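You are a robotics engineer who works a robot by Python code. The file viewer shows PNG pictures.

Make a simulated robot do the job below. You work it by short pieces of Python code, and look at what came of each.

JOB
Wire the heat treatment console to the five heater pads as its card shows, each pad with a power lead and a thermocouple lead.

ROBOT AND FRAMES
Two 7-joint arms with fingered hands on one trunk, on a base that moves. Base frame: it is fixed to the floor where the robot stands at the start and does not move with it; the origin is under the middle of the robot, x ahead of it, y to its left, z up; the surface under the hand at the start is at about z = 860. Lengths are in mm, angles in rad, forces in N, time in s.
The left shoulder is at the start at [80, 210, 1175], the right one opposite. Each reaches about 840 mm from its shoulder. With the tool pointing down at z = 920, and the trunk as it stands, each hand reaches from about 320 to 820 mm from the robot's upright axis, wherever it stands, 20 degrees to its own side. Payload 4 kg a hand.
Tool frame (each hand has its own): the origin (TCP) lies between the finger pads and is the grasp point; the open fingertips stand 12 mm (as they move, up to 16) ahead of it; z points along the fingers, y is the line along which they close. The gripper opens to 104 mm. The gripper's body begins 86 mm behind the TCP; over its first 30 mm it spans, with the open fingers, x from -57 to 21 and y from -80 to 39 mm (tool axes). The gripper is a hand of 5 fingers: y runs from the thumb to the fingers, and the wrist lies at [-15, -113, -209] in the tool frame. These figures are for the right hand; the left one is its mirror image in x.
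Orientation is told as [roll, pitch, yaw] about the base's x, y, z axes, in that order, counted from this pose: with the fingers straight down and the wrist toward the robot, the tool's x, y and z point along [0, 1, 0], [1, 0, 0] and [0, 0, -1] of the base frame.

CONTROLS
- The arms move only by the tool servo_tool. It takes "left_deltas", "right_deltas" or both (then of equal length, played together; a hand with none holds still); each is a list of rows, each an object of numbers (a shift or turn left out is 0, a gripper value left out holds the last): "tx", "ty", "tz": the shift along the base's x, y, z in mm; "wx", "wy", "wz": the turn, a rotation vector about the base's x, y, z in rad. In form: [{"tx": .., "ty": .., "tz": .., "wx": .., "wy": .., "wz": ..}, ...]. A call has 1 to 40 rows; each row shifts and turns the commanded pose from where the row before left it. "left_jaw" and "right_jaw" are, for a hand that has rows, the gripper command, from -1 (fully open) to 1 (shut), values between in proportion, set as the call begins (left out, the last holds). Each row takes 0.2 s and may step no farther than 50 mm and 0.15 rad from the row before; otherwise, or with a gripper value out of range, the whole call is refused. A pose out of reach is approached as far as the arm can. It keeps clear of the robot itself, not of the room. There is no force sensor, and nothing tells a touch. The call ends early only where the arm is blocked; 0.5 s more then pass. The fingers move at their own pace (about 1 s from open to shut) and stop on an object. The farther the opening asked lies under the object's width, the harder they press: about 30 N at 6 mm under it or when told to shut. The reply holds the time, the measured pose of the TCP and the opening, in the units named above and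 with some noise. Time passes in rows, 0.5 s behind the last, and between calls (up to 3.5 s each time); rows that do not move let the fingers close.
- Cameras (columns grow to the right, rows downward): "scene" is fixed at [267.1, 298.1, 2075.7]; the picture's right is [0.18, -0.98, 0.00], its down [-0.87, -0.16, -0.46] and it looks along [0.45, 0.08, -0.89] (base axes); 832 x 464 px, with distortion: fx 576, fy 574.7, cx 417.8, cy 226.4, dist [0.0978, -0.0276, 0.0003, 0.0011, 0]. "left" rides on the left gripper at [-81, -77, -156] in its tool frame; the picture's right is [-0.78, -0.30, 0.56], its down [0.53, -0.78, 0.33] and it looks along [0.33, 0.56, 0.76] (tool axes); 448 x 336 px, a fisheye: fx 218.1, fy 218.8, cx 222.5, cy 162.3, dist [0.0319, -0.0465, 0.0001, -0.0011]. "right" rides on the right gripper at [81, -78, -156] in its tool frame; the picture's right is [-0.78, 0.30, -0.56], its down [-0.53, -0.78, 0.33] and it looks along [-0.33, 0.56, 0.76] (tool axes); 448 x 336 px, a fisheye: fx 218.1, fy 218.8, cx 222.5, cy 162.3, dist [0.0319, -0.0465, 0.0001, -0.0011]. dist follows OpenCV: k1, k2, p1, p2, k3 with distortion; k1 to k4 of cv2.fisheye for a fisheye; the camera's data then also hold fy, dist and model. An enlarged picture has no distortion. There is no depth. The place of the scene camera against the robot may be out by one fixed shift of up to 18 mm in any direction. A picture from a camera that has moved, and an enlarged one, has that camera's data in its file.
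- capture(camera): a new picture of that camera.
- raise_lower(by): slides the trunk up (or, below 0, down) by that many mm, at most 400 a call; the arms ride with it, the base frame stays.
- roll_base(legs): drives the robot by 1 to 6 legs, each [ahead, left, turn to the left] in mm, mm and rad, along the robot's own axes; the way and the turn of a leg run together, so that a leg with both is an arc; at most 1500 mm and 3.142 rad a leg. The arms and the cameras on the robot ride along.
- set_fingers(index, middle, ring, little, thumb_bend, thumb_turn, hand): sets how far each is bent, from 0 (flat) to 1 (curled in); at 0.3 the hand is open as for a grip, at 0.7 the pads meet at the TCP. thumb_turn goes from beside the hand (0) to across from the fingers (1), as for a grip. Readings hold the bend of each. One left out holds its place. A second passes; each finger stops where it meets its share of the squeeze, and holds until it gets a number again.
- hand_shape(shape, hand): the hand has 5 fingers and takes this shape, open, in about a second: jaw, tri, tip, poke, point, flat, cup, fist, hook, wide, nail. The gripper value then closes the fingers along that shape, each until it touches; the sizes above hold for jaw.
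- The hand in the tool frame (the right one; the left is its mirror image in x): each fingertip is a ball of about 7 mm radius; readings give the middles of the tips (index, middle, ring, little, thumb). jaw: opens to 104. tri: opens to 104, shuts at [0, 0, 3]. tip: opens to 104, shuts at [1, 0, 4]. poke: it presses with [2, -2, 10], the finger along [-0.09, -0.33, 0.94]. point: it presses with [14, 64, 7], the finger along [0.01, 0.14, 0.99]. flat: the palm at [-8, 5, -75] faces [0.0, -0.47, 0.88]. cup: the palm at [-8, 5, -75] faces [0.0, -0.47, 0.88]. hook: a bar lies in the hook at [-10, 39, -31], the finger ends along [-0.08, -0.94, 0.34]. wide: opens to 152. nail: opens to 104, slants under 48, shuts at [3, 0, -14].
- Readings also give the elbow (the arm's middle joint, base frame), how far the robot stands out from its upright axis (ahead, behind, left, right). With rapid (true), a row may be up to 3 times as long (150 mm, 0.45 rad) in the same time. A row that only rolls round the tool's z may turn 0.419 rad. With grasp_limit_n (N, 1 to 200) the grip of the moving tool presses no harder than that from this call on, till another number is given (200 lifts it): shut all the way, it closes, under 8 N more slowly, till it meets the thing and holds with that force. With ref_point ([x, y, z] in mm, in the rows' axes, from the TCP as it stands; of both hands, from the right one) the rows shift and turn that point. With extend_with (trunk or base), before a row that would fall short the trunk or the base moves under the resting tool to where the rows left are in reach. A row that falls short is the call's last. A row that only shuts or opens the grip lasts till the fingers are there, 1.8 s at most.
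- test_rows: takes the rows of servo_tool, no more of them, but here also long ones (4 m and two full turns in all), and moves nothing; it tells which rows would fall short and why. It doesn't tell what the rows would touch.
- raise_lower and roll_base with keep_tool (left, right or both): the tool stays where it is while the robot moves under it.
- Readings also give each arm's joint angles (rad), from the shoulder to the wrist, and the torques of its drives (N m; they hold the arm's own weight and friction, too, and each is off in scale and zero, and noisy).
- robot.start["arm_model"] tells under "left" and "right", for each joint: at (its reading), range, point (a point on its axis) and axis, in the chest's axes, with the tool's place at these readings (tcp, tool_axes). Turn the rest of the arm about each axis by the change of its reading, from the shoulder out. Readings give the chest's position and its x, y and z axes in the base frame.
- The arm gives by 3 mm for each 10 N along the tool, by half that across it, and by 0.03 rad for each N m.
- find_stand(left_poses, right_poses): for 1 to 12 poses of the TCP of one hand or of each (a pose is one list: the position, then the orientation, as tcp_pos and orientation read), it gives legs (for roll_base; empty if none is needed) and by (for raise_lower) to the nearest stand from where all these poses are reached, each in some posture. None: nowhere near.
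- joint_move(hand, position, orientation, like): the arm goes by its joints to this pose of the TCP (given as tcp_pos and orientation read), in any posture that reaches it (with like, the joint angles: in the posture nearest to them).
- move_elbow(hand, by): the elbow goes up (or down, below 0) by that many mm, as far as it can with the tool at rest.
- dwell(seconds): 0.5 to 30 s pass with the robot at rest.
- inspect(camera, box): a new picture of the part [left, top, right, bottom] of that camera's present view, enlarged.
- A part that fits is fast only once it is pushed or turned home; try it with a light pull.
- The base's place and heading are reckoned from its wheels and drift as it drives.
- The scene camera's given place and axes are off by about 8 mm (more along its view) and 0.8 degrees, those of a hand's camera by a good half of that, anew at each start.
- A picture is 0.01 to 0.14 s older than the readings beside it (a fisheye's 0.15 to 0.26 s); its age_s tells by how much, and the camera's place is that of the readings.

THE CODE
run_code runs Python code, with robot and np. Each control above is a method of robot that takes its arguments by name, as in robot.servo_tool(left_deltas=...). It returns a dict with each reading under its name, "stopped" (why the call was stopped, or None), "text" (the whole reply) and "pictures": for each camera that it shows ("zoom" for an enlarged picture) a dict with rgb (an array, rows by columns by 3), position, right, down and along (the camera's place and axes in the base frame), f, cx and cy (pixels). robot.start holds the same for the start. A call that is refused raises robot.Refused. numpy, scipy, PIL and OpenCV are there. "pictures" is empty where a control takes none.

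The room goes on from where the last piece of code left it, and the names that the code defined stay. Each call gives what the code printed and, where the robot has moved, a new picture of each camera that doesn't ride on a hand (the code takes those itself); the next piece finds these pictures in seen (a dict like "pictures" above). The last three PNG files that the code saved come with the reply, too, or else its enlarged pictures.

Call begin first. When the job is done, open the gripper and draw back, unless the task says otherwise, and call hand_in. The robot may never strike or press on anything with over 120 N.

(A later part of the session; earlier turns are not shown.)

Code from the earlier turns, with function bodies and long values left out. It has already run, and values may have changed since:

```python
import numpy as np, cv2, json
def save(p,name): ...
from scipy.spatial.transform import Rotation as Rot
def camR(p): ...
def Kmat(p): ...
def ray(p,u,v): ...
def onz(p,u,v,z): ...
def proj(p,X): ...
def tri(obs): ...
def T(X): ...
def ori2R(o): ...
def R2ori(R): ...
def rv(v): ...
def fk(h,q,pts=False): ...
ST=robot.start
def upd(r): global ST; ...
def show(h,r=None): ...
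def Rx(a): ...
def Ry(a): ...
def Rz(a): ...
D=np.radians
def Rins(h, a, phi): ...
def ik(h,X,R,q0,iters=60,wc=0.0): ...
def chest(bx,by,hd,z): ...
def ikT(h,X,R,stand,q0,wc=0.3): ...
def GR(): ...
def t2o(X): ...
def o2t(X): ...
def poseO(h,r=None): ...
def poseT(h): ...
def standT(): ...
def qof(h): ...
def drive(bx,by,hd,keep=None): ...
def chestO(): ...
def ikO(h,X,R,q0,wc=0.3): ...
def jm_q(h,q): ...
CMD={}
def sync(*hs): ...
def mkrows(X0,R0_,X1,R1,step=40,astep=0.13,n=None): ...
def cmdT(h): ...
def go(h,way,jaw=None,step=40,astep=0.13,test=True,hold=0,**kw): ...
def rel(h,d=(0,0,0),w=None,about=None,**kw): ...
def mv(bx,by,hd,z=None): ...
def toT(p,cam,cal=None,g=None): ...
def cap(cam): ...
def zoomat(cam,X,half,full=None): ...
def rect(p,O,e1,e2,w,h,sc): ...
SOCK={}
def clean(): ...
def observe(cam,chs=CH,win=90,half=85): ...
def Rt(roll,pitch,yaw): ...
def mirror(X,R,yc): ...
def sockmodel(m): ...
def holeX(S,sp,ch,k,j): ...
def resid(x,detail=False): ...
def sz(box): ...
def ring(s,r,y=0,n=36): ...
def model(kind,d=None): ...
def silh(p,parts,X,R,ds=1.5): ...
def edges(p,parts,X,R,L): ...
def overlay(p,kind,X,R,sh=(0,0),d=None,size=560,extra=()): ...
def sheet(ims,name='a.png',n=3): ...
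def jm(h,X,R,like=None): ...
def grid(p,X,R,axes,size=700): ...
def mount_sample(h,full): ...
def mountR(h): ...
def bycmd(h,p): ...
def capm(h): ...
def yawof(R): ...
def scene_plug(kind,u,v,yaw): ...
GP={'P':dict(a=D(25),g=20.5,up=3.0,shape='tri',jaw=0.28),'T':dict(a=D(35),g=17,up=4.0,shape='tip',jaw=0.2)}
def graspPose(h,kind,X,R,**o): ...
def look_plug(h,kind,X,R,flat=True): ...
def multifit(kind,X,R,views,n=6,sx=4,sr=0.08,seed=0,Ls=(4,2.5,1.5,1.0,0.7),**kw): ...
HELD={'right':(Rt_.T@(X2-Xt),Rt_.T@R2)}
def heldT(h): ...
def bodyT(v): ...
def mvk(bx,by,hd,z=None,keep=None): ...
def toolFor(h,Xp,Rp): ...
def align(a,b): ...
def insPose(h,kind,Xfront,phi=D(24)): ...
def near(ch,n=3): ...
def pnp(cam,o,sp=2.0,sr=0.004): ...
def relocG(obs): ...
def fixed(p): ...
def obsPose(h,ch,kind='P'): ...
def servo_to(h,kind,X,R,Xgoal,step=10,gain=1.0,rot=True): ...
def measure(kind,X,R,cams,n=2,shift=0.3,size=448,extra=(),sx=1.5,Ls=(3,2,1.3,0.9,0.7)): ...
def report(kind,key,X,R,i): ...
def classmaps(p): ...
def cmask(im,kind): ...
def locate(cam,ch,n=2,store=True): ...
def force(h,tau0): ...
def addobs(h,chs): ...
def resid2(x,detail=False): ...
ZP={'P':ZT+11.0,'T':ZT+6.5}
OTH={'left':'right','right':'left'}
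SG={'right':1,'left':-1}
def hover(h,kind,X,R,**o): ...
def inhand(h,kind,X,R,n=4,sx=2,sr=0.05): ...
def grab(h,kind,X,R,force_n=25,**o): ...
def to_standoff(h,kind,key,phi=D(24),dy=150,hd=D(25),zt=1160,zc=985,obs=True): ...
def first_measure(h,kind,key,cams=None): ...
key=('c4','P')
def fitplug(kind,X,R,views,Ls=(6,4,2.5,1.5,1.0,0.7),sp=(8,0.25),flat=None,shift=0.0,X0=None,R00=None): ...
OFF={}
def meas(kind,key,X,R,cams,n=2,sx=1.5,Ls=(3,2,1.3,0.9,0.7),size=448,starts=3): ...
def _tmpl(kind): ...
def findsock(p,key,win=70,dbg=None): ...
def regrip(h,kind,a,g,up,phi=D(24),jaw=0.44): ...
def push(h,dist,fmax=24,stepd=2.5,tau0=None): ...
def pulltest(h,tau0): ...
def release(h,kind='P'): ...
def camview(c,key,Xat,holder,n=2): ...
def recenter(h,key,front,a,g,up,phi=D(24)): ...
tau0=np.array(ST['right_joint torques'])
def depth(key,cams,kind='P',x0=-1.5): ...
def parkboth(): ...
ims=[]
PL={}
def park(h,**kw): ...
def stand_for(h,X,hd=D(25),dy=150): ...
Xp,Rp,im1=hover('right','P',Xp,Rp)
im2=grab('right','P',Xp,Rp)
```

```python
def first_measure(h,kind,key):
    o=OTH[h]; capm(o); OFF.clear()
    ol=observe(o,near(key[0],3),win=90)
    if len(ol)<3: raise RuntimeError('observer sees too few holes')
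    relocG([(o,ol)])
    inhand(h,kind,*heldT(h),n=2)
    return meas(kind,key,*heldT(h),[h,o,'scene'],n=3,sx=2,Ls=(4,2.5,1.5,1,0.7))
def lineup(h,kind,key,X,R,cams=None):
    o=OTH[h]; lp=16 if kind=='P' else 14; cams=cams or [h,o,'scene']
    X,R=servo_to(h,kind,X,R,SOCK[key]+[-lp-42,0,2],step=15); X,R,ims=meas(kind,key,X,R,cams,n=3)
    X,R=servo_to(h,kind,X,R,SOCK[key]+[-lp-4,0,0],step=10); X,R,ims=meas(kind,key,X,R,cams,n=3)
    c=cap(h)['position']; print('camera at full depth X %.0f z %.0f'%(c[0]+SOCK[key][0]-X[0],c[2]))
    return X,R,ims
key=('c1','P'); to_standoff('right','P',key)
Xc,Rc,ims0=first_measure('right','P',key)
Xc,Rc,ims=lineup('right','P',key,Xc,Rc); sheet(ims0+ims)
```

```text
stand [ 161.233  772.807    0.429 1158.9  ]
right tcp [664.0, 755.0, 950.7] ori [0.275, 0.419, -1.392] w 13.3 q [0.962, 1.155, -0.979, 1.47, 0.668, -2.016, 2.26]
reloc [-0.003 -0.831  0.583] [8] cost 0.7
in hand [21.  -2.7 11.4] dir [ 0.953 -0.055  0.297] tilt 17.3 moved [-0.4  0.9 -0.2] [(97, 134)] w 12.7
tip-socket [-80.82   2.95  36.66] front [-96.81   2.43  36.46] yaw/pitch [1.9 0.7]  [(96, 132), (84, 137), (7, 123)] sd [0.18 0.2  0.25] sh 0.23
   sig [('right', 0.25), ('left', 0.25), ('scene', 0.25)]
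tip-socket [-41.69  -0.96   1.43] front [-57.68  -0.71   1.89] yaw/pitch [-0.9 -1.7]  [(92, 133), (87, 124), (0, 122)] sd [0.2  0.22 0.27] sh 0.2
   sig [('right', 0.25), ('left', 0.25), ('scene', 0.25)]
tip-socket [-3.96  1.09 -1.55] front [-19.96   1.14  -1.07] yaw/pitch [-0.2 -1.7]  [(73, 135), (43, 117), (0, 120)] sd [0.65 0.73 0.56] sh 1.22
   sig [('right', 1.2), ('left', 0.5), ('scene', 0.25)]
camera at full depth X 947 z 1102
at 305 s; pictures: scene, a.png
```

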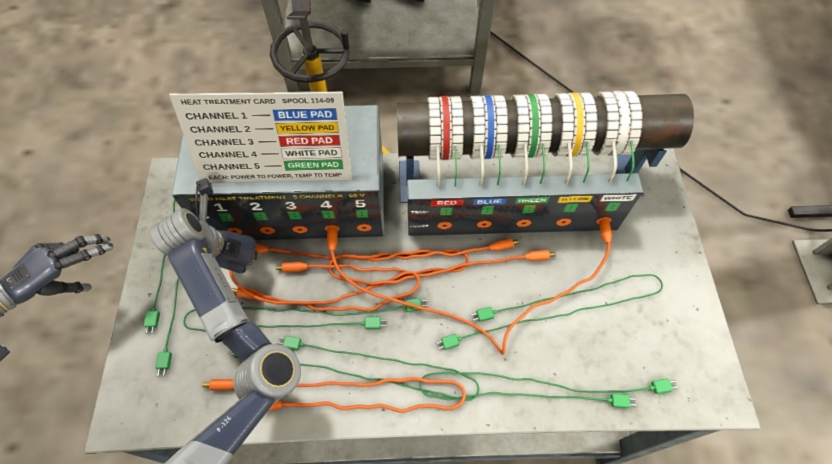

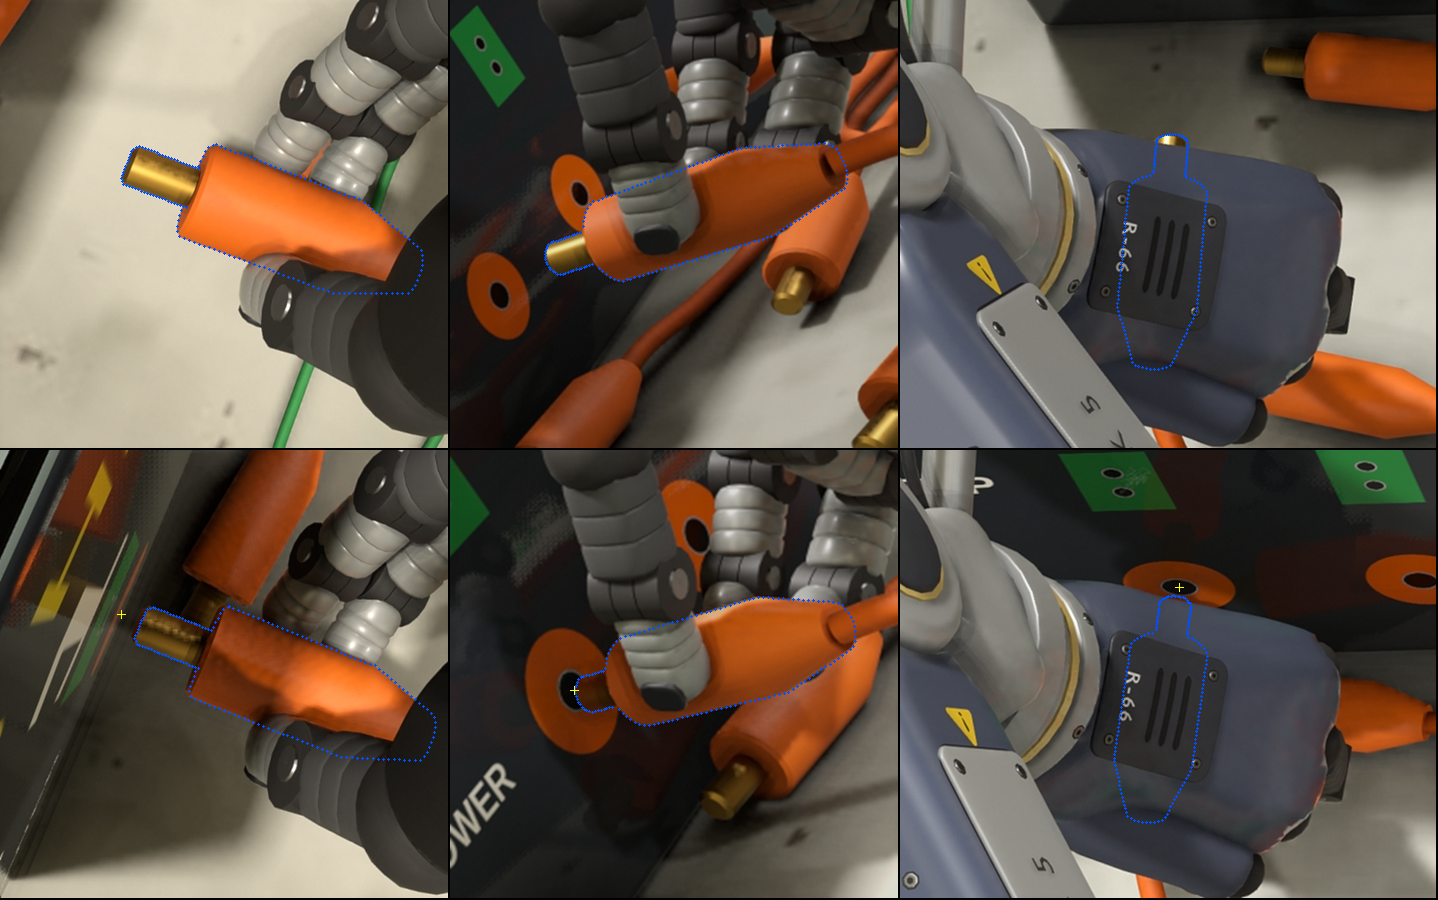

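```python
def fine(h,kind,key,X,R,cams,tol=0.7,gap=3.0,it=3):
    lp=16 if kind=='P' else 14; ims=[]
    for k in range(it):
        e=(X+R[:,0]*lp-SOCK[key])[1:]; ang=np.degrees(np.hypot(R[1,0],R[2,0]))
        if kind=='T': ang=max(ang,abs(np.degrees(R[1,1])))
        if np.linalg.norm(e)<tol and ang<2.0: break
        X,R=servo_to(h,kind,X,R,SOCK[key]+[-lp-gap,0,0],step=3,rot=ang>1.2)
        X,R,ims=meas(kind,key,X,R,cams,n=3,sx=1.0)
    return X,R,ims
Xc,Rc,ims=fine('right','P',key,Xc,Rc,['right','left'],it=1)
e=(Xc+Rc[:,0]*16-SOCK[key])
if np.linalg.norm(e[1:])<1.2:
    rel('right',(0,-e[1]*0.7,-e[2]*0.7),test=False)
    tau0,dn,F=push('right',-e[0]+9.5,fmax=9)
    dp,ims2=depth(key,['left']); ims+=ims2
sheet(ims)
```

```text
tip-socket [-3.21  0.45  0.17] front [-19.21   0.37   0.11] yaw/pitch [0.3 0.2]  [(74, 135), (41, 119)] sd [0.67 0.74 0.56] sh 1.25
   sig [('right', 1.2), ('left', 0.5)]
push 2.5:0.8/1N 5.0:3.8/2N 7.5:3.3/7N 10.0:9.3/3N 12.5:10.7/5N 12.7:10.7/5N F [ 5.4 -1.1 -0.9] w 13.2
tip-socket [ 5.82 -0.01  0.17] front [-10.18   0.03  -0.02] yaw/pitch [-0.1  0.7]  [(42, 117)] sd [0.96 0.29 0.27] sh 0.06
at 311 s; pictures: scene, a.png
```

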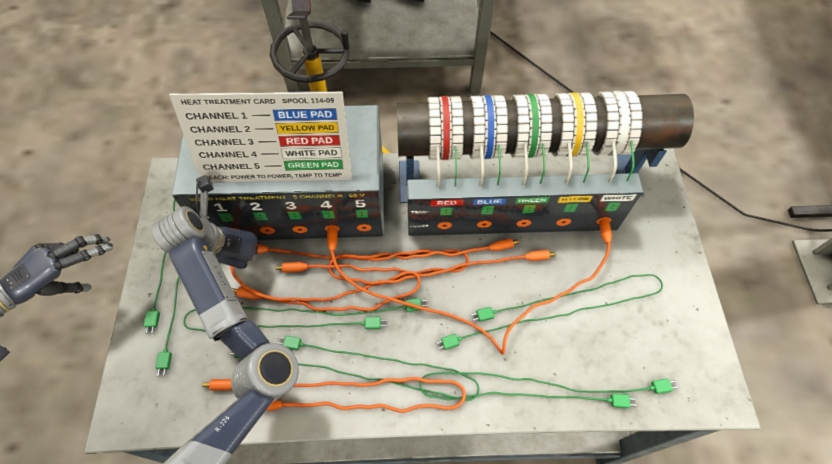

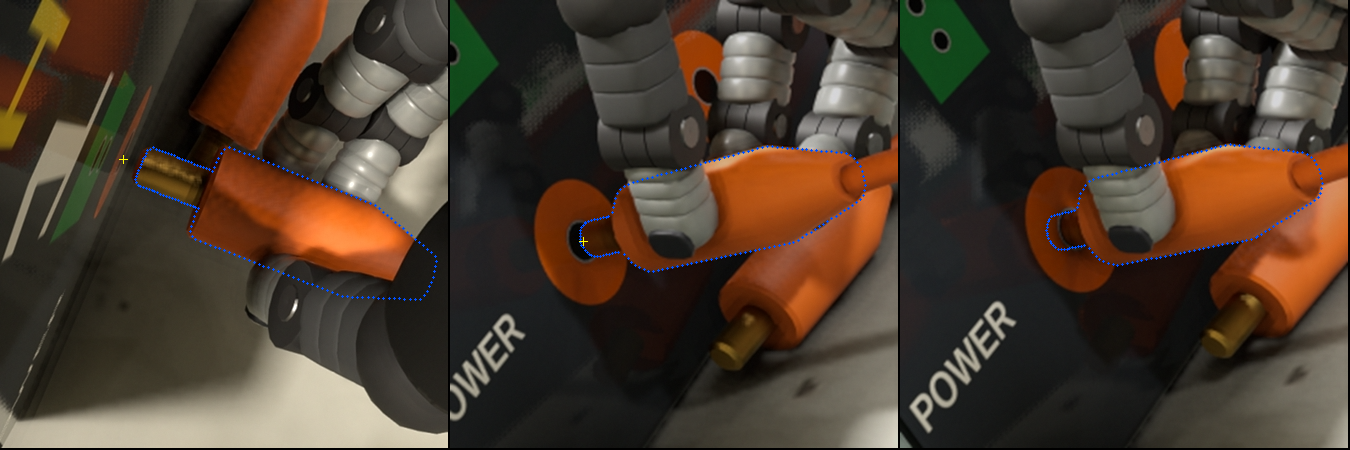

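```python
import io, contextlib
_go=go
def go(h,way,jaw=None,step=40,astep=0.13,test=True,hold=0,quiet=False,**kw):
    X,R=CMD[h]; rows=[]
    for Xt,Rt_ in way:
        X1=X if Xt is None else t2o(Xt); R1=R if Rt_ is None else GR()@Rt_
        rows+=mkrows(X,R,X1,R1,step,astep); X,R=X1,R1
    rows+=[{}]*hold
    if test:
        t=robot.test_rows(**{h+'_deltas':rows[:40]})['text']
        if 'would fall short' in t: raise RuntimeError(t[:400])
    if jaw is not None: kw[h+'_jaw']=float(jaw)
    for i in range(0,len(rows),40):
        r=upd(robot.servo_tool(**{h+'_deltas':rows[i:i+40]},**kw))
        if r.get('stopped') or 'short' in r['text']:
            print(r['text'][:400]); sync(h); raise RuntimeError('move ended early')
    CMD[h]=(X,R); Xm,Rm=poseO(h)
    if np.linalg.norm(Xm-X)>(6 if test else 14): print('tracking error',h,GR().T@(Xm-X))
    return r
def wigglepush(h,need,tau0,fmax=24,extra=12,wig=1.1):
    """need: mm the plug still has to go"""
    X0m=poseT(h)[0]; done=0; log=[]; k=0; off=np.zeros(3); s=SG[h]
    pat=[(0,s*wig,0),(0,-s*wig*0.6,0),(0,s*0.3,wig),(0,s*0.3,-wig)]; F=force(h,tau0)
    while done<need+extra:
        d=2.5 if F[0]<12 else 1.5; new=np.array(pat[k%4]) if F[0]>12 else off; k+=F[0]>12
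        rel(h,np.array([d,0,0])+new-off,step=1.6,test=False); off=new; done+=d; F=force(h,tau0); tr=poseT(h)[0][0]-X0m[0]; log.append('%.1f:%.1f/%.0fN'%(done,tr,F[0]))
        if F[0]>fmax+5 or (F[0]>fmax-5 and tr>need+1.0 and k>=3): break
    rel(h,-off,test=False); print('push',' '.join(log),'w',ST[h+'_gripper_width'],ST[h+'_fingertips'][4]); return F
def home(h,key,front,a=D(21),phi=D(24)):
    rel(h,(-1.5,0,0),test=False); rel(h,jaw=0.42,hold=2)
    off=-OFF[h][0] if h in OFF else cmdT(h)[0]-poseT(h)[0]; upv=Rx(SG[h]*phi)@[0,0,1.]
    go(h,[(SOCK[key]+[front-25,0,0]+off+upv*2.8,Rins(h,a+D(3),phi))],step=4,astep=0.05,hold=1)
    X2,R2,im=recenter(h,key,front,a,23,2.6,phi)
    tau0=np.array(ST[h+'_joint torques'])
    rel(h,jaw=1.0,hold=3,grasp_limit_n=8); rel(h,jaw=1.0,hold=1,grasp_limit_n=25); print(ST[h+'_gripper_width'],np.array(ST[h+'_fingertips'])[[0,1,4]].tolist(),force(h,tau0))
    wigglepush(h,-front,tau0)
    dp,ims=depth(key,[OTH[h],'scene']); return dp,tau0,[im]+ims
dp,tau0,ims=home('right',key,-10.2); sheet(ims)
```

```text
plug [-1.591 -1.457 -3.549] [0.998 0.062 0.031] [(69, 136)]
18.5 [[8.2, 18.0, 3.6], [-9.4, 19.6, 2.4], [-0.7, -11.2, 2.2]] [-0.044 -1.551 -1.232]
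push 2.5:-0.1/3N 5.0:1.2/8N 7.5:2.0/11N 10.0:4.3/15N 11.5:4.5/19N 13.0:6.0/15N 14.5:6.9/15N 16.0:6.8/17N 17.5:8.6/18N 19.0:10.6/20N 20.5:11.0/20N 22.0:12.1/20N w 16.8 [-11.1, -9.5, -0.1]
tip-socket [0.34 0.42 0.76] front [-15.62   0.05  -0.25] yaw/pitch [1.3 3.6]  [(38, 121), (0, 123)] sd [0.91 0.29 0.27] sh 0.61
at 326 s; pictures: scene, a.png
```

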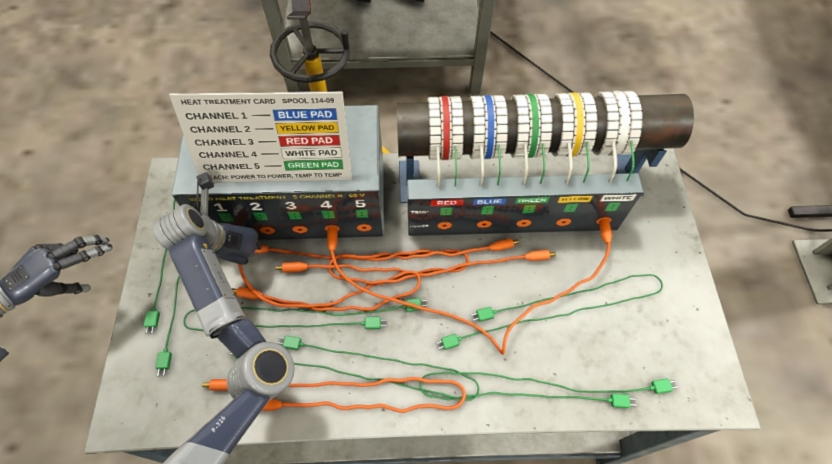

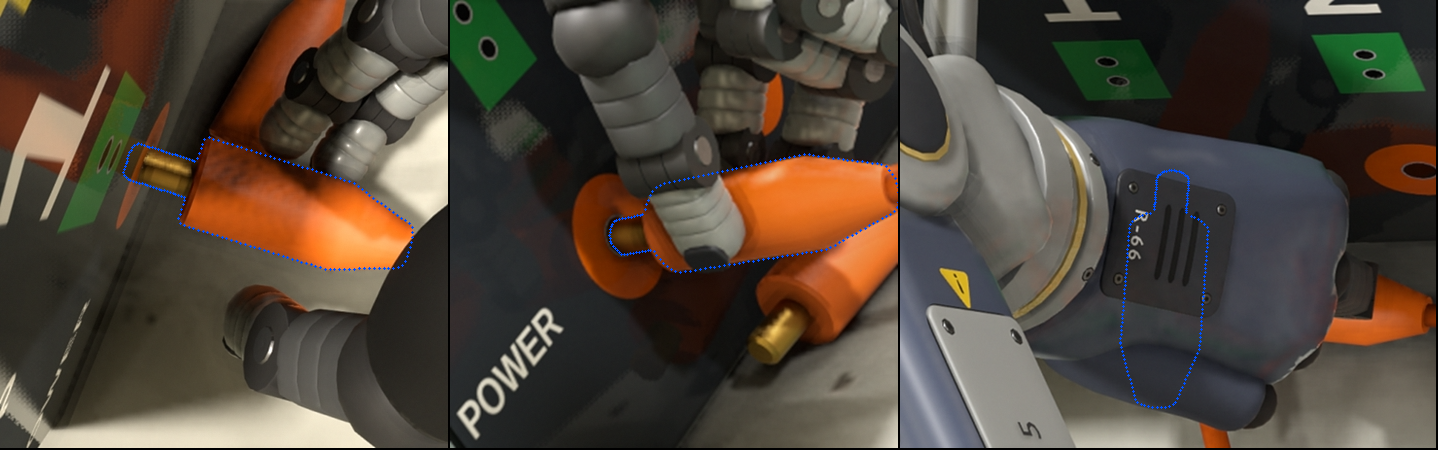

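```python
rel('right',(-12,0,0),step=2,test=False); print(force('right',tau0),ST['right_fingertips'])
rel('right',(-22,0,0),step=6,hold=1); print(ST['right_fingertips'],ST['right_gripper_width']); show('right')
OFF.clear()
Xc,Rc,ims=meas('P',key,SOCK[key]+[-42,0,0],np.eye(3),['right','left'],n=3,sx=4,starts=8,Ls=(5,3,2,1.3,0.9,0.7))
Xt,Rt_=cmdT('right'); im=inhand('right','P',Xc-OFF['right'][0] if 'right' in OFF else Xc,Rc,n=2); sheet(ims+[im])
```

```text
[ 0.39   0.321 -1.723] [[7.9, 16.7, 3.5], [-8.4, 20.0, 3.8], [-24.8, -4.3, -66.4], [-37.2, -5.9, -70.4], [-8.8, -9.5, 1.1]]
[[7.9, 16.7, 3.5], [-8.4, 20.0, 3.8], [-24.8, -4.3, -66.4], [-37.2, -5.9, -70.4], [-10.2, -9.6, 0.8]] 16.3
right tcp [737.7, 770.8, 909.3] ori [0.362, 0.42, -1.358] w 16.3 q [0.899, 1.19, -1.08, 1.199, 0.648, -1.714, 2.241]
tip-socket [-18.47   0.88  -1.25] front [-34.    -2.29  -3.43] yaw/pitch [11.3  7.8]  [(51, 131), (83, 135)] sd [0.31 0.36 0.31] sh 1.14
   sig [('right', 0.5), ('left', 0.25)]
in hand [10.7  1.5  6.1] dir [ 0.925 -0.258  0.279] tilt 16.2 moved [-0.7 -0.7 -2.5] [(55, 130)] w 16.3
at 329 s; pictures: scene, a.png
```

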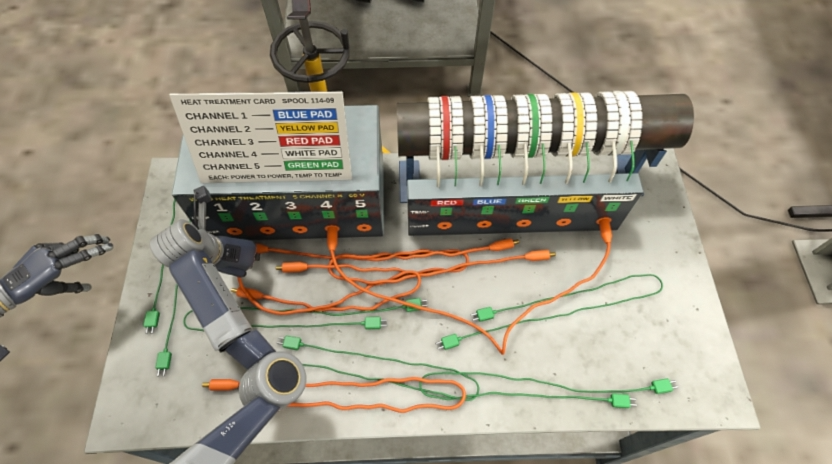

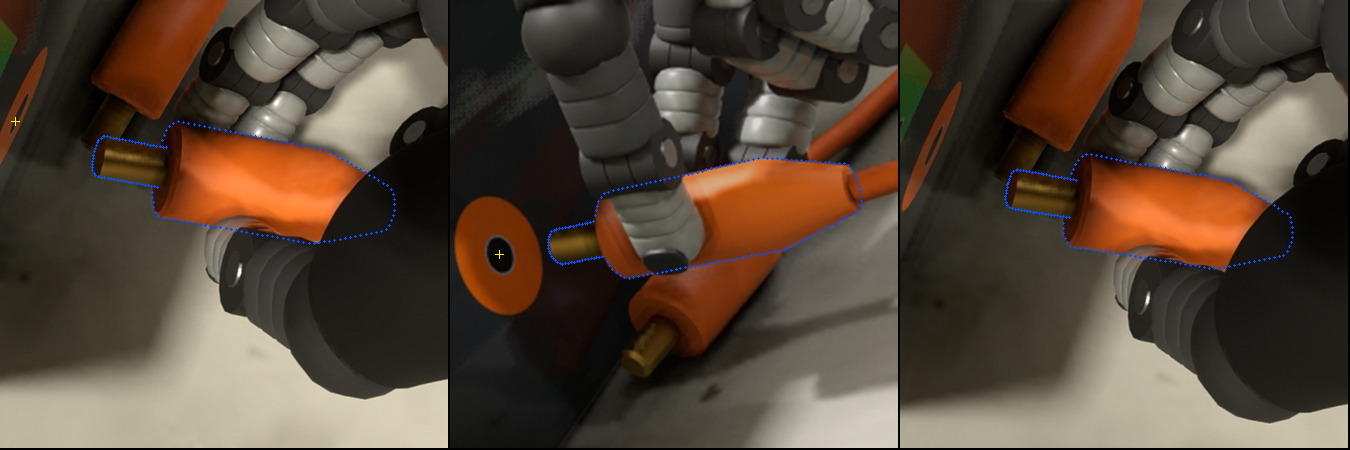

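```python
def place(h,kind,Xf,yaw,a=None,jaw=None):
    d=HELD[h][1][:,0]
    if kind=='P':
        R=Rz(yaw)@Rins(h,np.arcsin(d[2]),0); R=align(R@d,Rz(yaw)[:,0])@R
    else:
        Rp=Rz(yaw) if (Rins(h,D(35),0)@HELD[h][1])[2,2]>0 else Rz(yaw)@Rx(np.pi); R=Rp@HELD[h][1].T
    X=np.array([Xf[0],Xf[1],ZP[kind]])-R@HELD[h][0]
    go(h,[(X+[0,0,70],R)],step=25,astep=0.1); go(h,[(X+[0,0,10],R)],step=15); tau0=np.array(ST[h+'_joint torques'])
    for dz in (4,2,0.5):
        go(h,[(X+[0,0,dz],R)],step=4); F=force(h,tau0)
        if F[2]<-3: break
    print('placed',dz,F); rel(h,jaw=jaw or GP[kind]['jaw'],hold=3); rel(h,(0,0,50),step=12,hold=1)
rel('right',(-50,30,45),step=15)
place('right','P',[845,700],D(85))
Xe=np.array([845,700,ZP['P']]); f=capm('right'); z=bycmd('right',zoomat('right',Xe-[0,15,0],60,f))
Xp,Rp,i=multifit('P',Xe,Rz(D(85)),[z],n=10,sx=5,sr=0.08,flat=ZP['P']); print(Xp,np.degrees(yawof(Rp)),i['inl'])
sheet([overlay(z,'P',Xp,Rp,size=448)])
```

```text
placed 0.5 [-0.107 -0.506  0.067]
[848.201 700.915 871.449] 74.93529062662891 [(99, 135)]
at 340 s; pictures: scene, a.png
```

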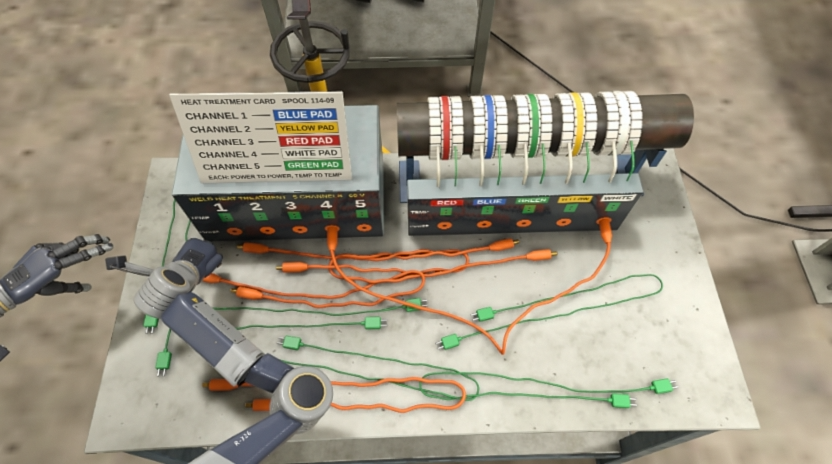

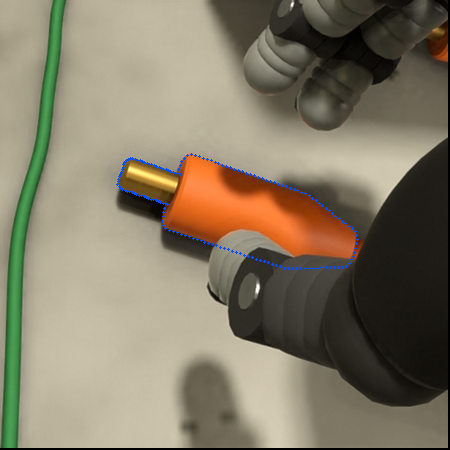

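```python
GP['P'].update(a=D(19.5),g=24,up=-1.2,jaw=0.38)
Xp,Rp,im1=hover('right','P',Xp,Rp)
im2=grab('right','P',Xp,Rp,force_n=18); sheet([im1,im2])
```

```text
hover [1.284 0.048 0.046] 0.1 [(104, 135)]
hover2 [-0.65   0.501  0.009] [(101, 134)]
down [-0.229 -0.406  4.024] [ 2.445  0.63  -6.546]
w 16.5 [ 0.085 -0.371  4.124]
tips [[7.6, 14.0, 4.9], [-8.5, 14.6, 3.1], [0.5, -17.7, 3.2]]
in hand [20.9 -1.5 11.8] dir [ 0.946 -0.027  0.324] tilt 18.9 moved [-1.6  0.1 -3.4] [(97, 133)] w 15.5
at 350 s; pictures: scene, a.png
```

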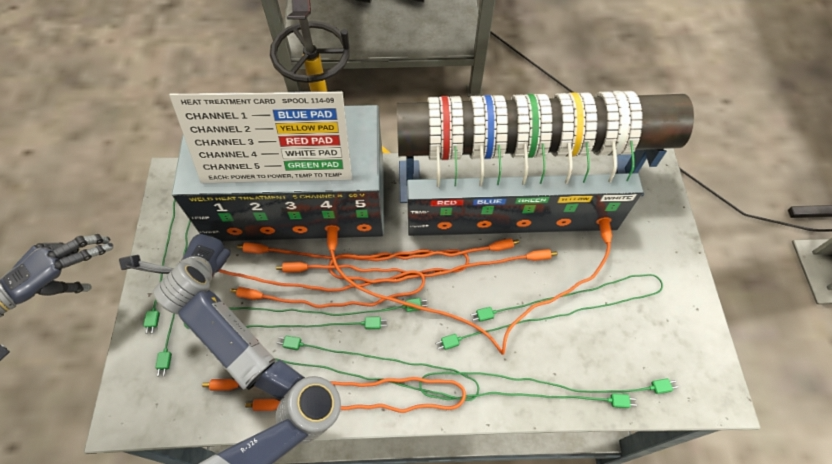

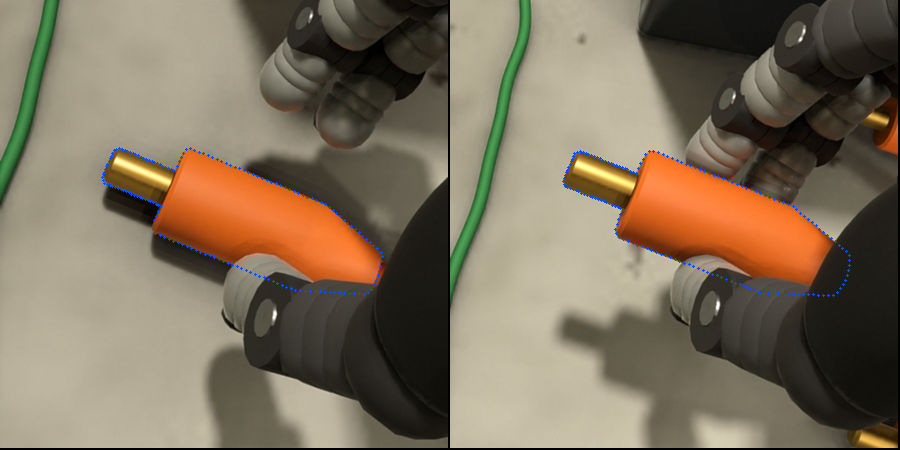

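```python
def to_standoff(h,kind,key,phi=D(24),dy=150,hd=D(25),zt=1160,zc=975,obs=True):
    s=SG[h]; Xc,Rc=cmdT(h)
    go(h,[([min(Xc[0],800),Xc[1],zc],None)],step=25)
    bx,by,h0,_=standT(); tgt=SOCK[key][1]+s*dy
    if abs(by-tgt)>40 or abs(bx-160)>15 or abs(h0-s*hd)>0.06: mvk(160,tgt,s*hd,zt)
    Xi,Ri=insPose(h,kind,SOCK[key]+[-90,0,30 if kind=='P' else 10],phi)
    go(h,[(Xi,Ri)],step=25,astep=0.1,hold=1); print('q',qof(h))
    if obs: go(OTH[h],[obsPose(OTH[h],key[0])],hold=2)
to_standoff('right','P',key)
rel('right',jaw=1.0,hold=1,grasp_limit_n=25)
Xc,Rc,ims0=first_measure('right','P',key)
Xc,Rc,ims=lineup('right','P',key,Xc,Rc,['right','left'])
Xc,Rc,ims2=fine('right','P',key,Xc,Rc,['right','left'],it=2); sheet(ims+ims2,n=2); print(ST['right_gripper_width'])
```

```text
q [ 1.023  1.241 -1.133  1.477  0.794 -1.916  2.367]
reloc [-0.003  0.944  0.797] [8] cost 0.2
in hand [21.5  0.9 11.8] dir [0.935 0.084 0.344] tilt 20.1 moved [ 0.5 -2.3 -0.8] [(96, 135)] w 13.9
tip-socket [-73.1   -3.27  29.75] front [-89.01  -1.87  30.71] yaw/pitch [-5.  -3.4]  [(96, 135), (85, 126), (22, 122)] sd [0.17 0.17 0.24] sh 0.23
   sig [('right', 0.25), ('left', 0.25), ('scene', 0.25)]
tip-socket [-45.11  10.45   8.57] front [-60.47   6.76   6.02] yaw/pitch [13.2  9.1]  [(94, 131), (103, 140)] sd [0.19 0.21 0.26] sh 0.19
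   sig [('right', 0.25), ('left', 0.25)]
tip-socket [-0.87 -4.04 -4.78] front [-16.84  -3.33  -3.92] yaw/pitch [-2.5 -3.1]  [(14, 133), (48, 117)] sd [0.74 0.82 0.55] sh 1.69
   sig [('right', 1.2), ('left', 0.25)]
camera at full depth X 958 z 1096
tip-socket [-6.05 -0.92  0.19] front [-21.97   0.44   0.93] yaw/pitch [-4.9 -2.6]  [(63, 133), (45, 118)] sd [0.66 0.68 0.45] sh 0.69
   sig [('right', 1.2), ('left', 0.25)]
tip-socket [-2.12  2.62  2.68] front [-18.03   1.15   1.82] yaw/pitch [5.3 3.1]  [(65, 132), (43, 123)] sd [0.71 0.73 0.56] sh 0.91
   sig [('right', 1.2), ('left', 0.5)]
13.4
at 363 s; pictures: scene, a.png
```

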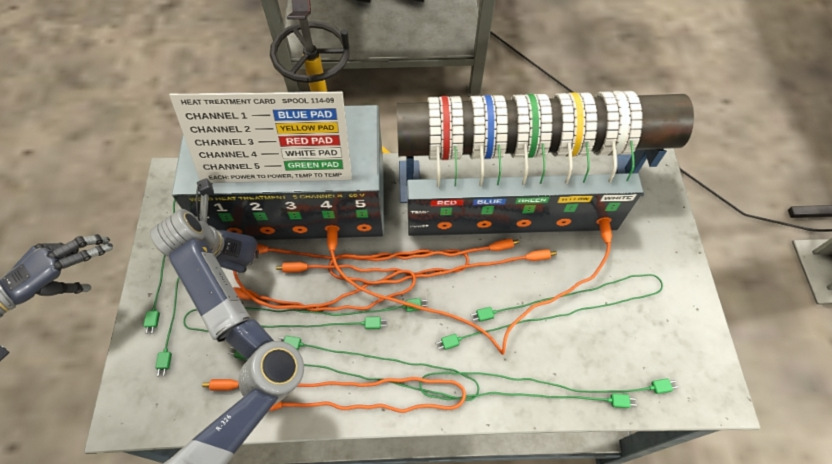

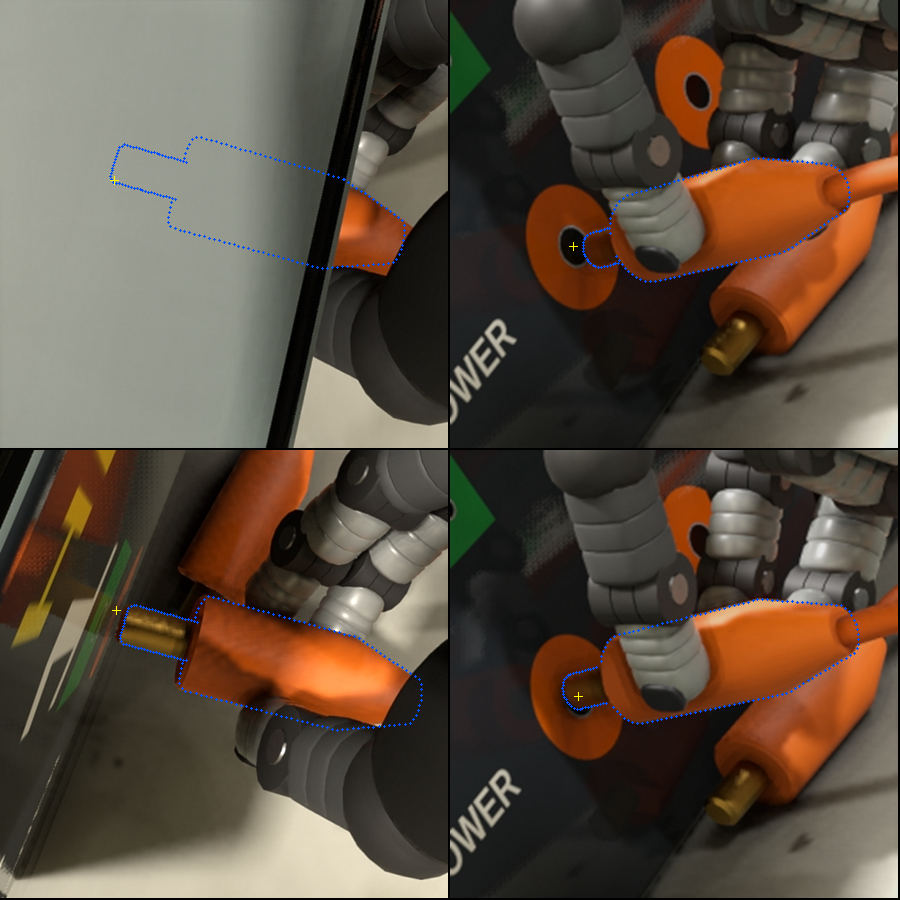

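```python
def tips(h): return np.array(ST[h+'_fingertips'])[[0,1,4]].tolist()
rel('right',(-30,0,5),step=6,hold=1); print(tips('right'))
for k in range(2): upd(robot.dwell(seconds=1)); print(tips('right'),ST['right_gripper_width'])
ims=[inhand('right','P',*heldT('right'),n=5)]
rel('right',jaw=0.72,hold=3,grasp_limit_n=30); print(tips('right'),ST['right_gripper_width'])
ims.append(inhand('right','P',*heldT('right'),n=4))
for w in ([0,0,0.1],[0,0,-0.2],[0,0,0.1]):
    rel('right',w=w,hold=1); print(tips('right'),ST['right_gripper_width']); im=inhand('right','P',*heldT('right'),n=2)
sheet(ims+[im])
```

```text
[[10.6, 11.0, 5.0], [-10.1, 12.8, 3.0], [0.0, -17.2, 3.5]]
[[9.9, 12.6, 4.1], [-8.9, 13.8, 3.1], [0.0, -17.2, 3.5]] 12.7
[[9.9, 12.6, 4.1], [-8.9, 13.8, 3.1], [0.0, -17.2, 3.5]] 12.8
in hand [22.  -3.8 12.9] dir [ 0.932 -0.139  0.335] tilt 19.6 moved [1.  4.6 1.2] [(101, 133)] w 12.8
[[9.0, 13.4, 3.8], [-8.8, 14.3, 3.5], [-0.2, -18.8, 3.5]] 18.2
in hand [21.7 -5.8 12.8] dir [ 0.921 -0.183  0.343] tilt 20.0 moved [-0.2  1.8  0.8] [(107, 133)] w 18.2
[[9.0, 13.4, 3.8], [-7.8, 13.8, 2.8], [-0.9, -16.9, 3.3]] 16.0
in hand [22.  -4.7 12. ] dir [ 0.928 -0.195  0.318] tilt 18.6 moved [ 0.1 -1.3  0.3] [(92, 133)] w 16.0
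[[9.4, 13.1, 4.5], [-9.2, 13.4, 2.3], [-1.0, -17.9, 2.7]] 16.0
in hand [21.5 -5.3 12.9] dir [ 0.921 -0.212  0.327] tilt 19.1 moved [-0.1  1.  -0.6] [(106, 134)] w 16.0
[[9.5, 14.6, 4.3], [-9.2, 13.4, 2.3], [-0.2, -16.5, 4.1]] 15.3
in hand [22.1 -4.  12.7] dir [ 0.927 -0.164  0.338] tilt 19.7 moved [ 0.4 -1.3 -0.2] [(101, 133)] w 15.3
at 371 s; pictures: scene, a.png
```

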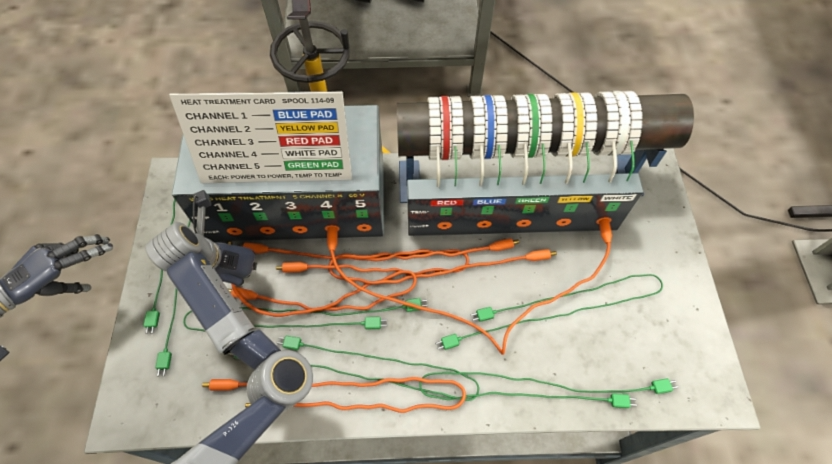

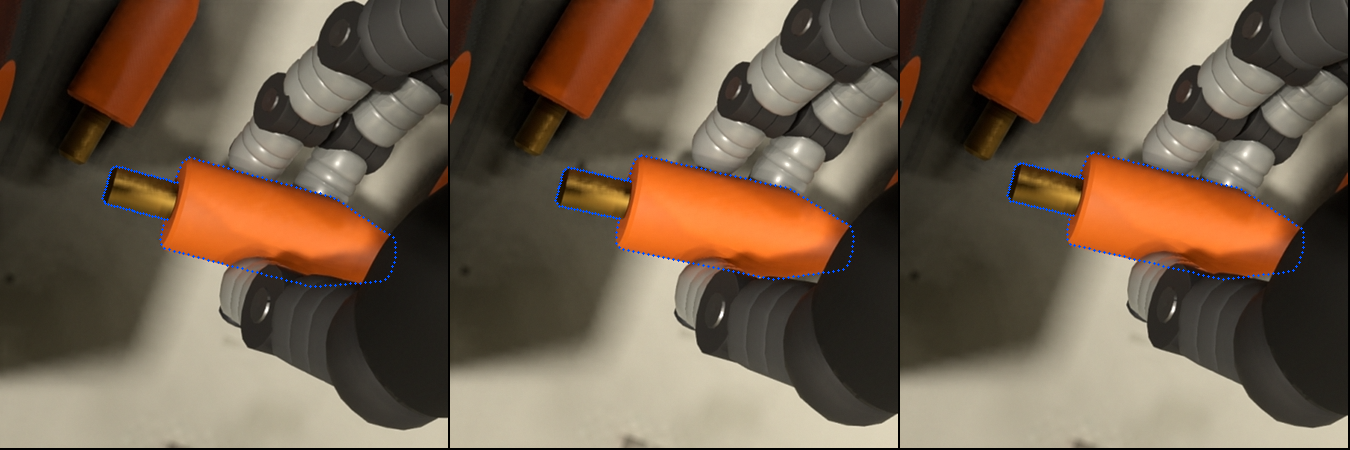

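```python
ims=[]
for n_ in (14,8):
    rel('right',hold=4,grasp_limit_n=n_); print(n_,tips('right'),ST['right_gripper_width']); ims.append(inhand('right','P',*heldT('right'),n=4))
for w in ([0,0,0.1],[0,0,-0.2],[0,0,0.1]):
    rel('right',w=w,hold=1); print(tips('right'),ST['right_gripper_width']); im=inhand('right','P',*heldT('right'),n=2)
sheet(ims+[im])
```

```text
14 [[8.9, 12.7, 3.5], [-9.2, 13.4, 2.3], [-0.2, -16.5, 4.1]] 16.7
in hand [21.8 -4.3 12.9] dir [ 0.924 -0.173  0.342] tilt 20.0 moved [-0.2  0.4 -0.2] [(103, 133)] w 16.7
8 [[9.8, 13.0, 3.5], [-9.2, 13.4, 2.3], [0.0, -18.0, 2.7]] 17.4
in hand [22.1 -4.4 12.7] dir [ 0.93  -0.169  0.325] tilt 19.0 moved [ 0.2 -0.1  0.3] [(103, 132)] w 17.4
[[9.8, 13.0, 3.5], [-9.2, 13.4, 2.3], [0.0, -18.0, 2.7]] 17.4
in hand [22.5 -4.  12.1] dir [ 0.935 -0.149  0.323] tilt 18.8 moved [ 0.2 -0.6  0.5] [(96, 132)] w 17.4
[[9.8, 13.0, 3.5], [-9.2, 13.4, 2.3], [0.0, -18.0, 2.7]] 17.4
in hand [22.3 -4.4 12.3] dir [ 0.931 -0.171  0.322] tilt 18.8 moved [-0.1  0.5 -0.2] [(106, 133)] w 17.4
[[9.8, 13.0, 3.5], [-9.2, 13.4, 2.3], [0.0, -18.0, 2.7]] 17.4
in hand [22.4 -4.1 12.2] dir [ 0.935 -0.162  0.316] tilt 18.4 moved [ 0.  -0.2 -0. ] [(102, 133)] w 17.4
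at 376 s; pictures: scene, a.png
```

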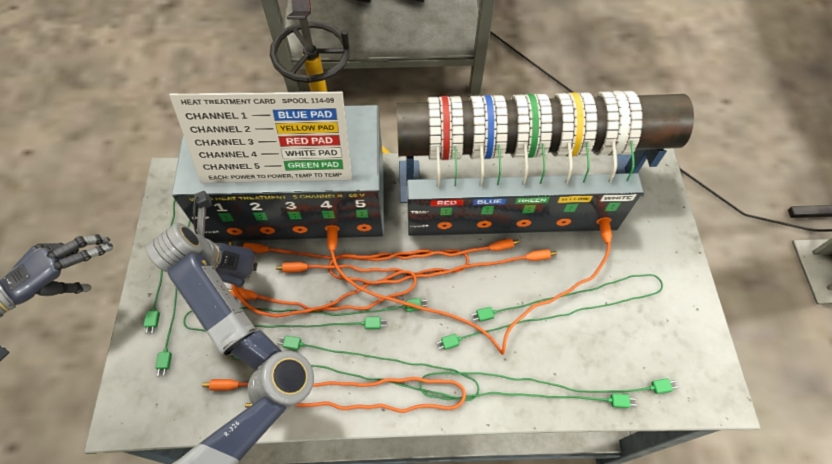

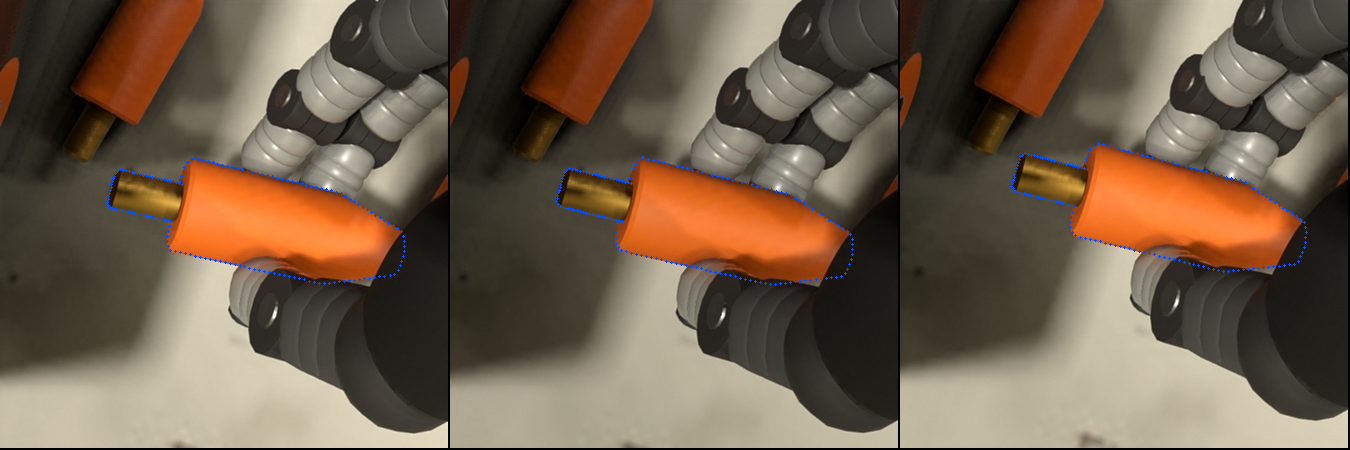

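```python
rel('right',hold=2,grasp_limit_n=11); OFF.clear()
Xc,Rc,ims=meas('P',key,*heldT('right'),['right','left'],n=3,sx=2,starts=4)
Xc,Rc,ims=lineup('right','P',key,Xc,Rc,['right','left'])
Xc,Rc,ims2=fine('right','P',key,Xc,Rc,['right','left'],it=2); sheet(ims+ims2,n=2); print(ST['right_gripper_width'])
```

```text
tip-socket [-32.45   3.11   6.82] front [-48.31   1.26   5.91] yaw/pitch [6.6 3.3]  [(102, 134), (88, 131)] sd [0.2  0.22 0.26] sh 0.3
   sig [('right', 0.25), ('left', 0.25)]
tip-socket [-41.79   2.55   2.39] front [-57.78   1.89   2.16] yaw/pitch [2.3 0.8]  [(100, 133), (91, 130)] sd [0.29 0.35 0.27] sh 0.3
   sig [('right', 0.5), ('left', 0.25)]
tip-socket [-3.4   2.13  0.38] front [-19.39   1.6    0.19] yaw/pitch [1.9 0.7]  [(57, 132), (46, 119)] sd [0.65 0.68 0.45] sh 0.34
   sig [('right', 1.2), ('left', 0.25)]
camera at full depth X 953 z 1101
tip-socket [-2.88  0.15  0.28] front [-18.88   0.21   0.23] yaw/pitch [-0.2  0.2]  [(47, 132), (49, 117)] sd [0.58 0.68 0.45] sh 0.54
   sig [('right', 1.2), ('left', 0.25)]
16.1
at 382 s; pictures: scene, a.png
```

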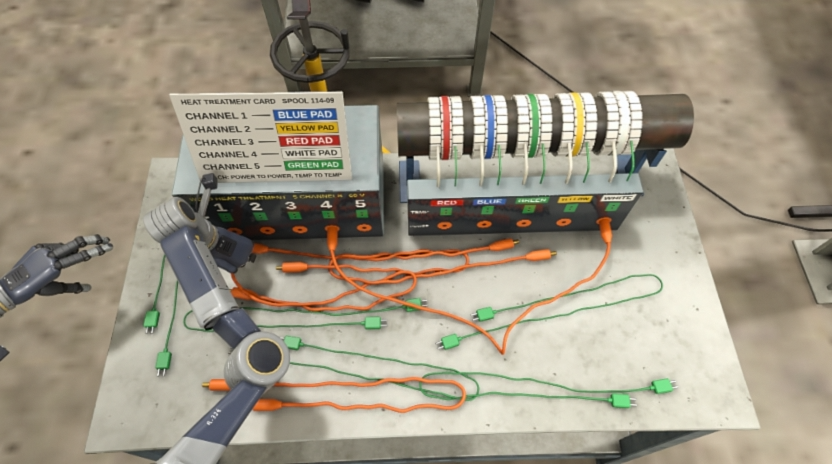

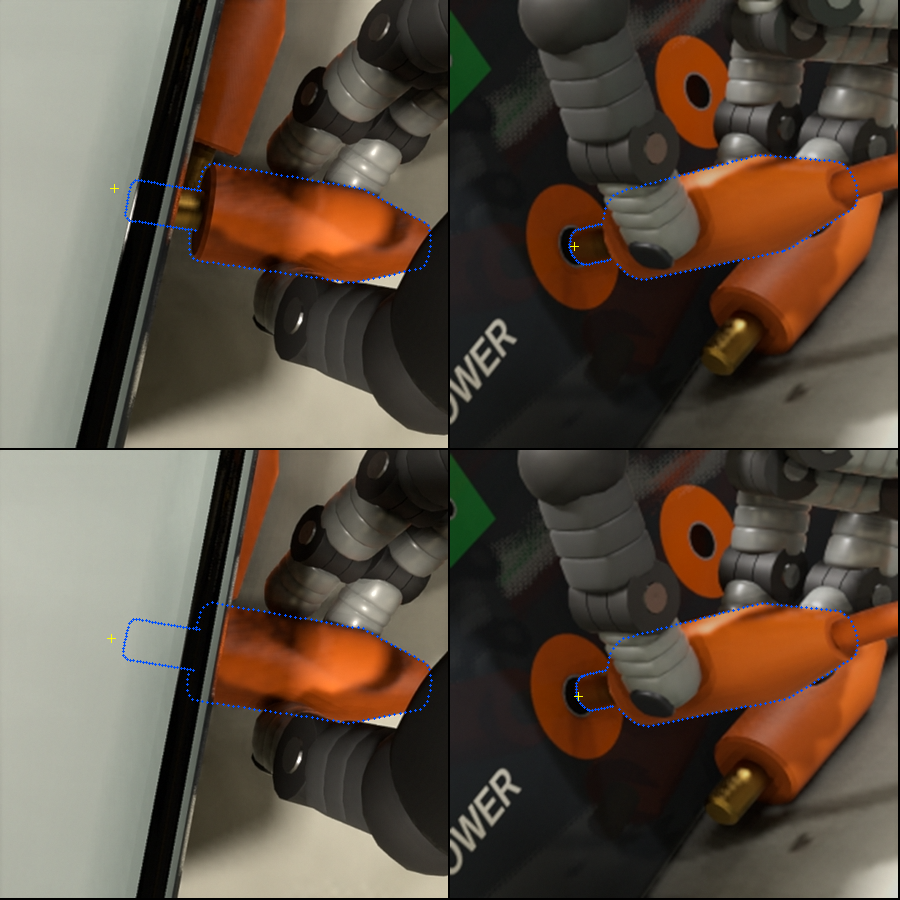

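```python
tau0,dn,F=push('right',10,fmax=9)
rel('right',hold=1,grasp_limit_n=16,test=False)
_,dn,F=push('right',7,fmax=10,stepd=1.8,tau0=tau0)
dp,ims=depth(key,['left']); sheet(ims); print(tips('right'))
```

```text
push 2.5:2.4/1N 5.0:5.7/1N 7.5:8.2/2N 10.0:9.5/3N F [2.9 0.3 1.4] w 15.0
push 1.8:0.3/5N 3.6:2.2/6N 5.4:3.5/6N 7.0:6.1/3N F [ 3.4 -0.2  0.5] w 16.5
tip-socket [ 7.13 -0.07  0.06] front [-8.87  0.1  -0.06] yaw/pitch [-0.6  0.5]  [(51, 115)] sd [0.96 0.29 0.27] sh 0.25
[[9.2, 13.1, 3.7], [-9.0, 14.7, 2.9], [-0.9, -18.9, 2.4]]
at 389 s; pictures: scene, a.png
```

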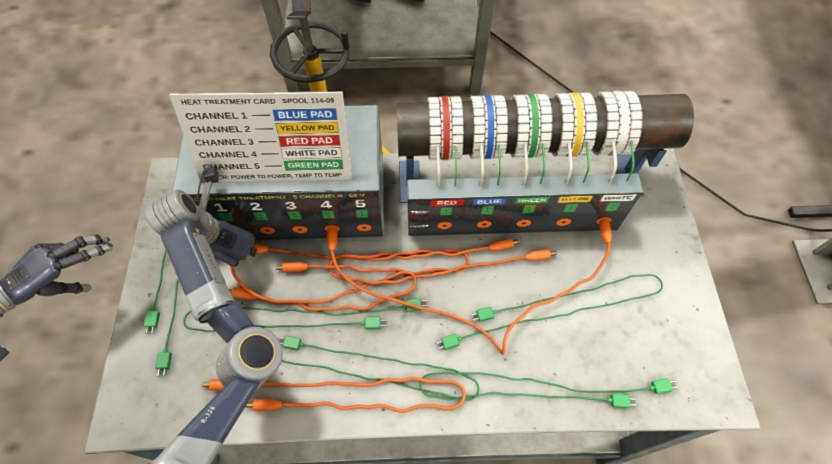

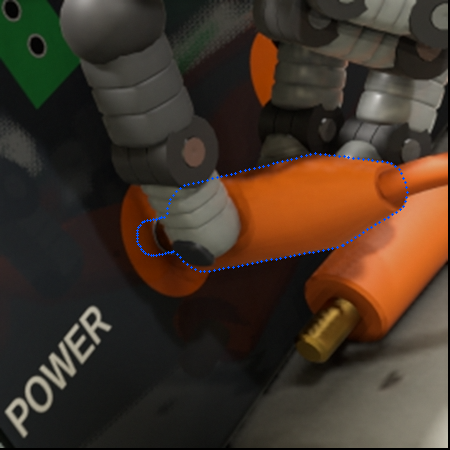

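```python
rel('right',hold=1,grasp_limit_n=6,test=False)
Xt,Rt_=cmdT('right'); piv=Xt+Rt_@[0,-2,4.5]; Rn=Rins('right',D(21),D(24))
w=Rot.from_matrix(Rn@Rt_.T).as_rotvec(); print(np.degrees(w))
rel('right',(0.5,0,0),w=w,about=piv,astep=0.03,hold=1); print(tips('right'),force('right',tau0),cap('right')['position'])
OFF.pop('right',None)
dp,ims=depth(key,['left','right']); sheet(ims)
```

```text
[-0.38  -7.412 12.242]
[[8.4, 15.0, 4.9], [-10.3, 13.2, 3.8], [0.2, -16.6, 3.7]] [3.299 3.283 1.195] [ 933.395  615.222 1104.617]
tip-socket [ 8.22  0.59 -0.02] front [-7.77  0.03  0.04] yaw/pitch [ 2.  -0.2]  [(53, 117), (21, 134)] sd [0.58 0.28 0.26] sh 0.92
at 393 s; pictures: scene, a.png
```

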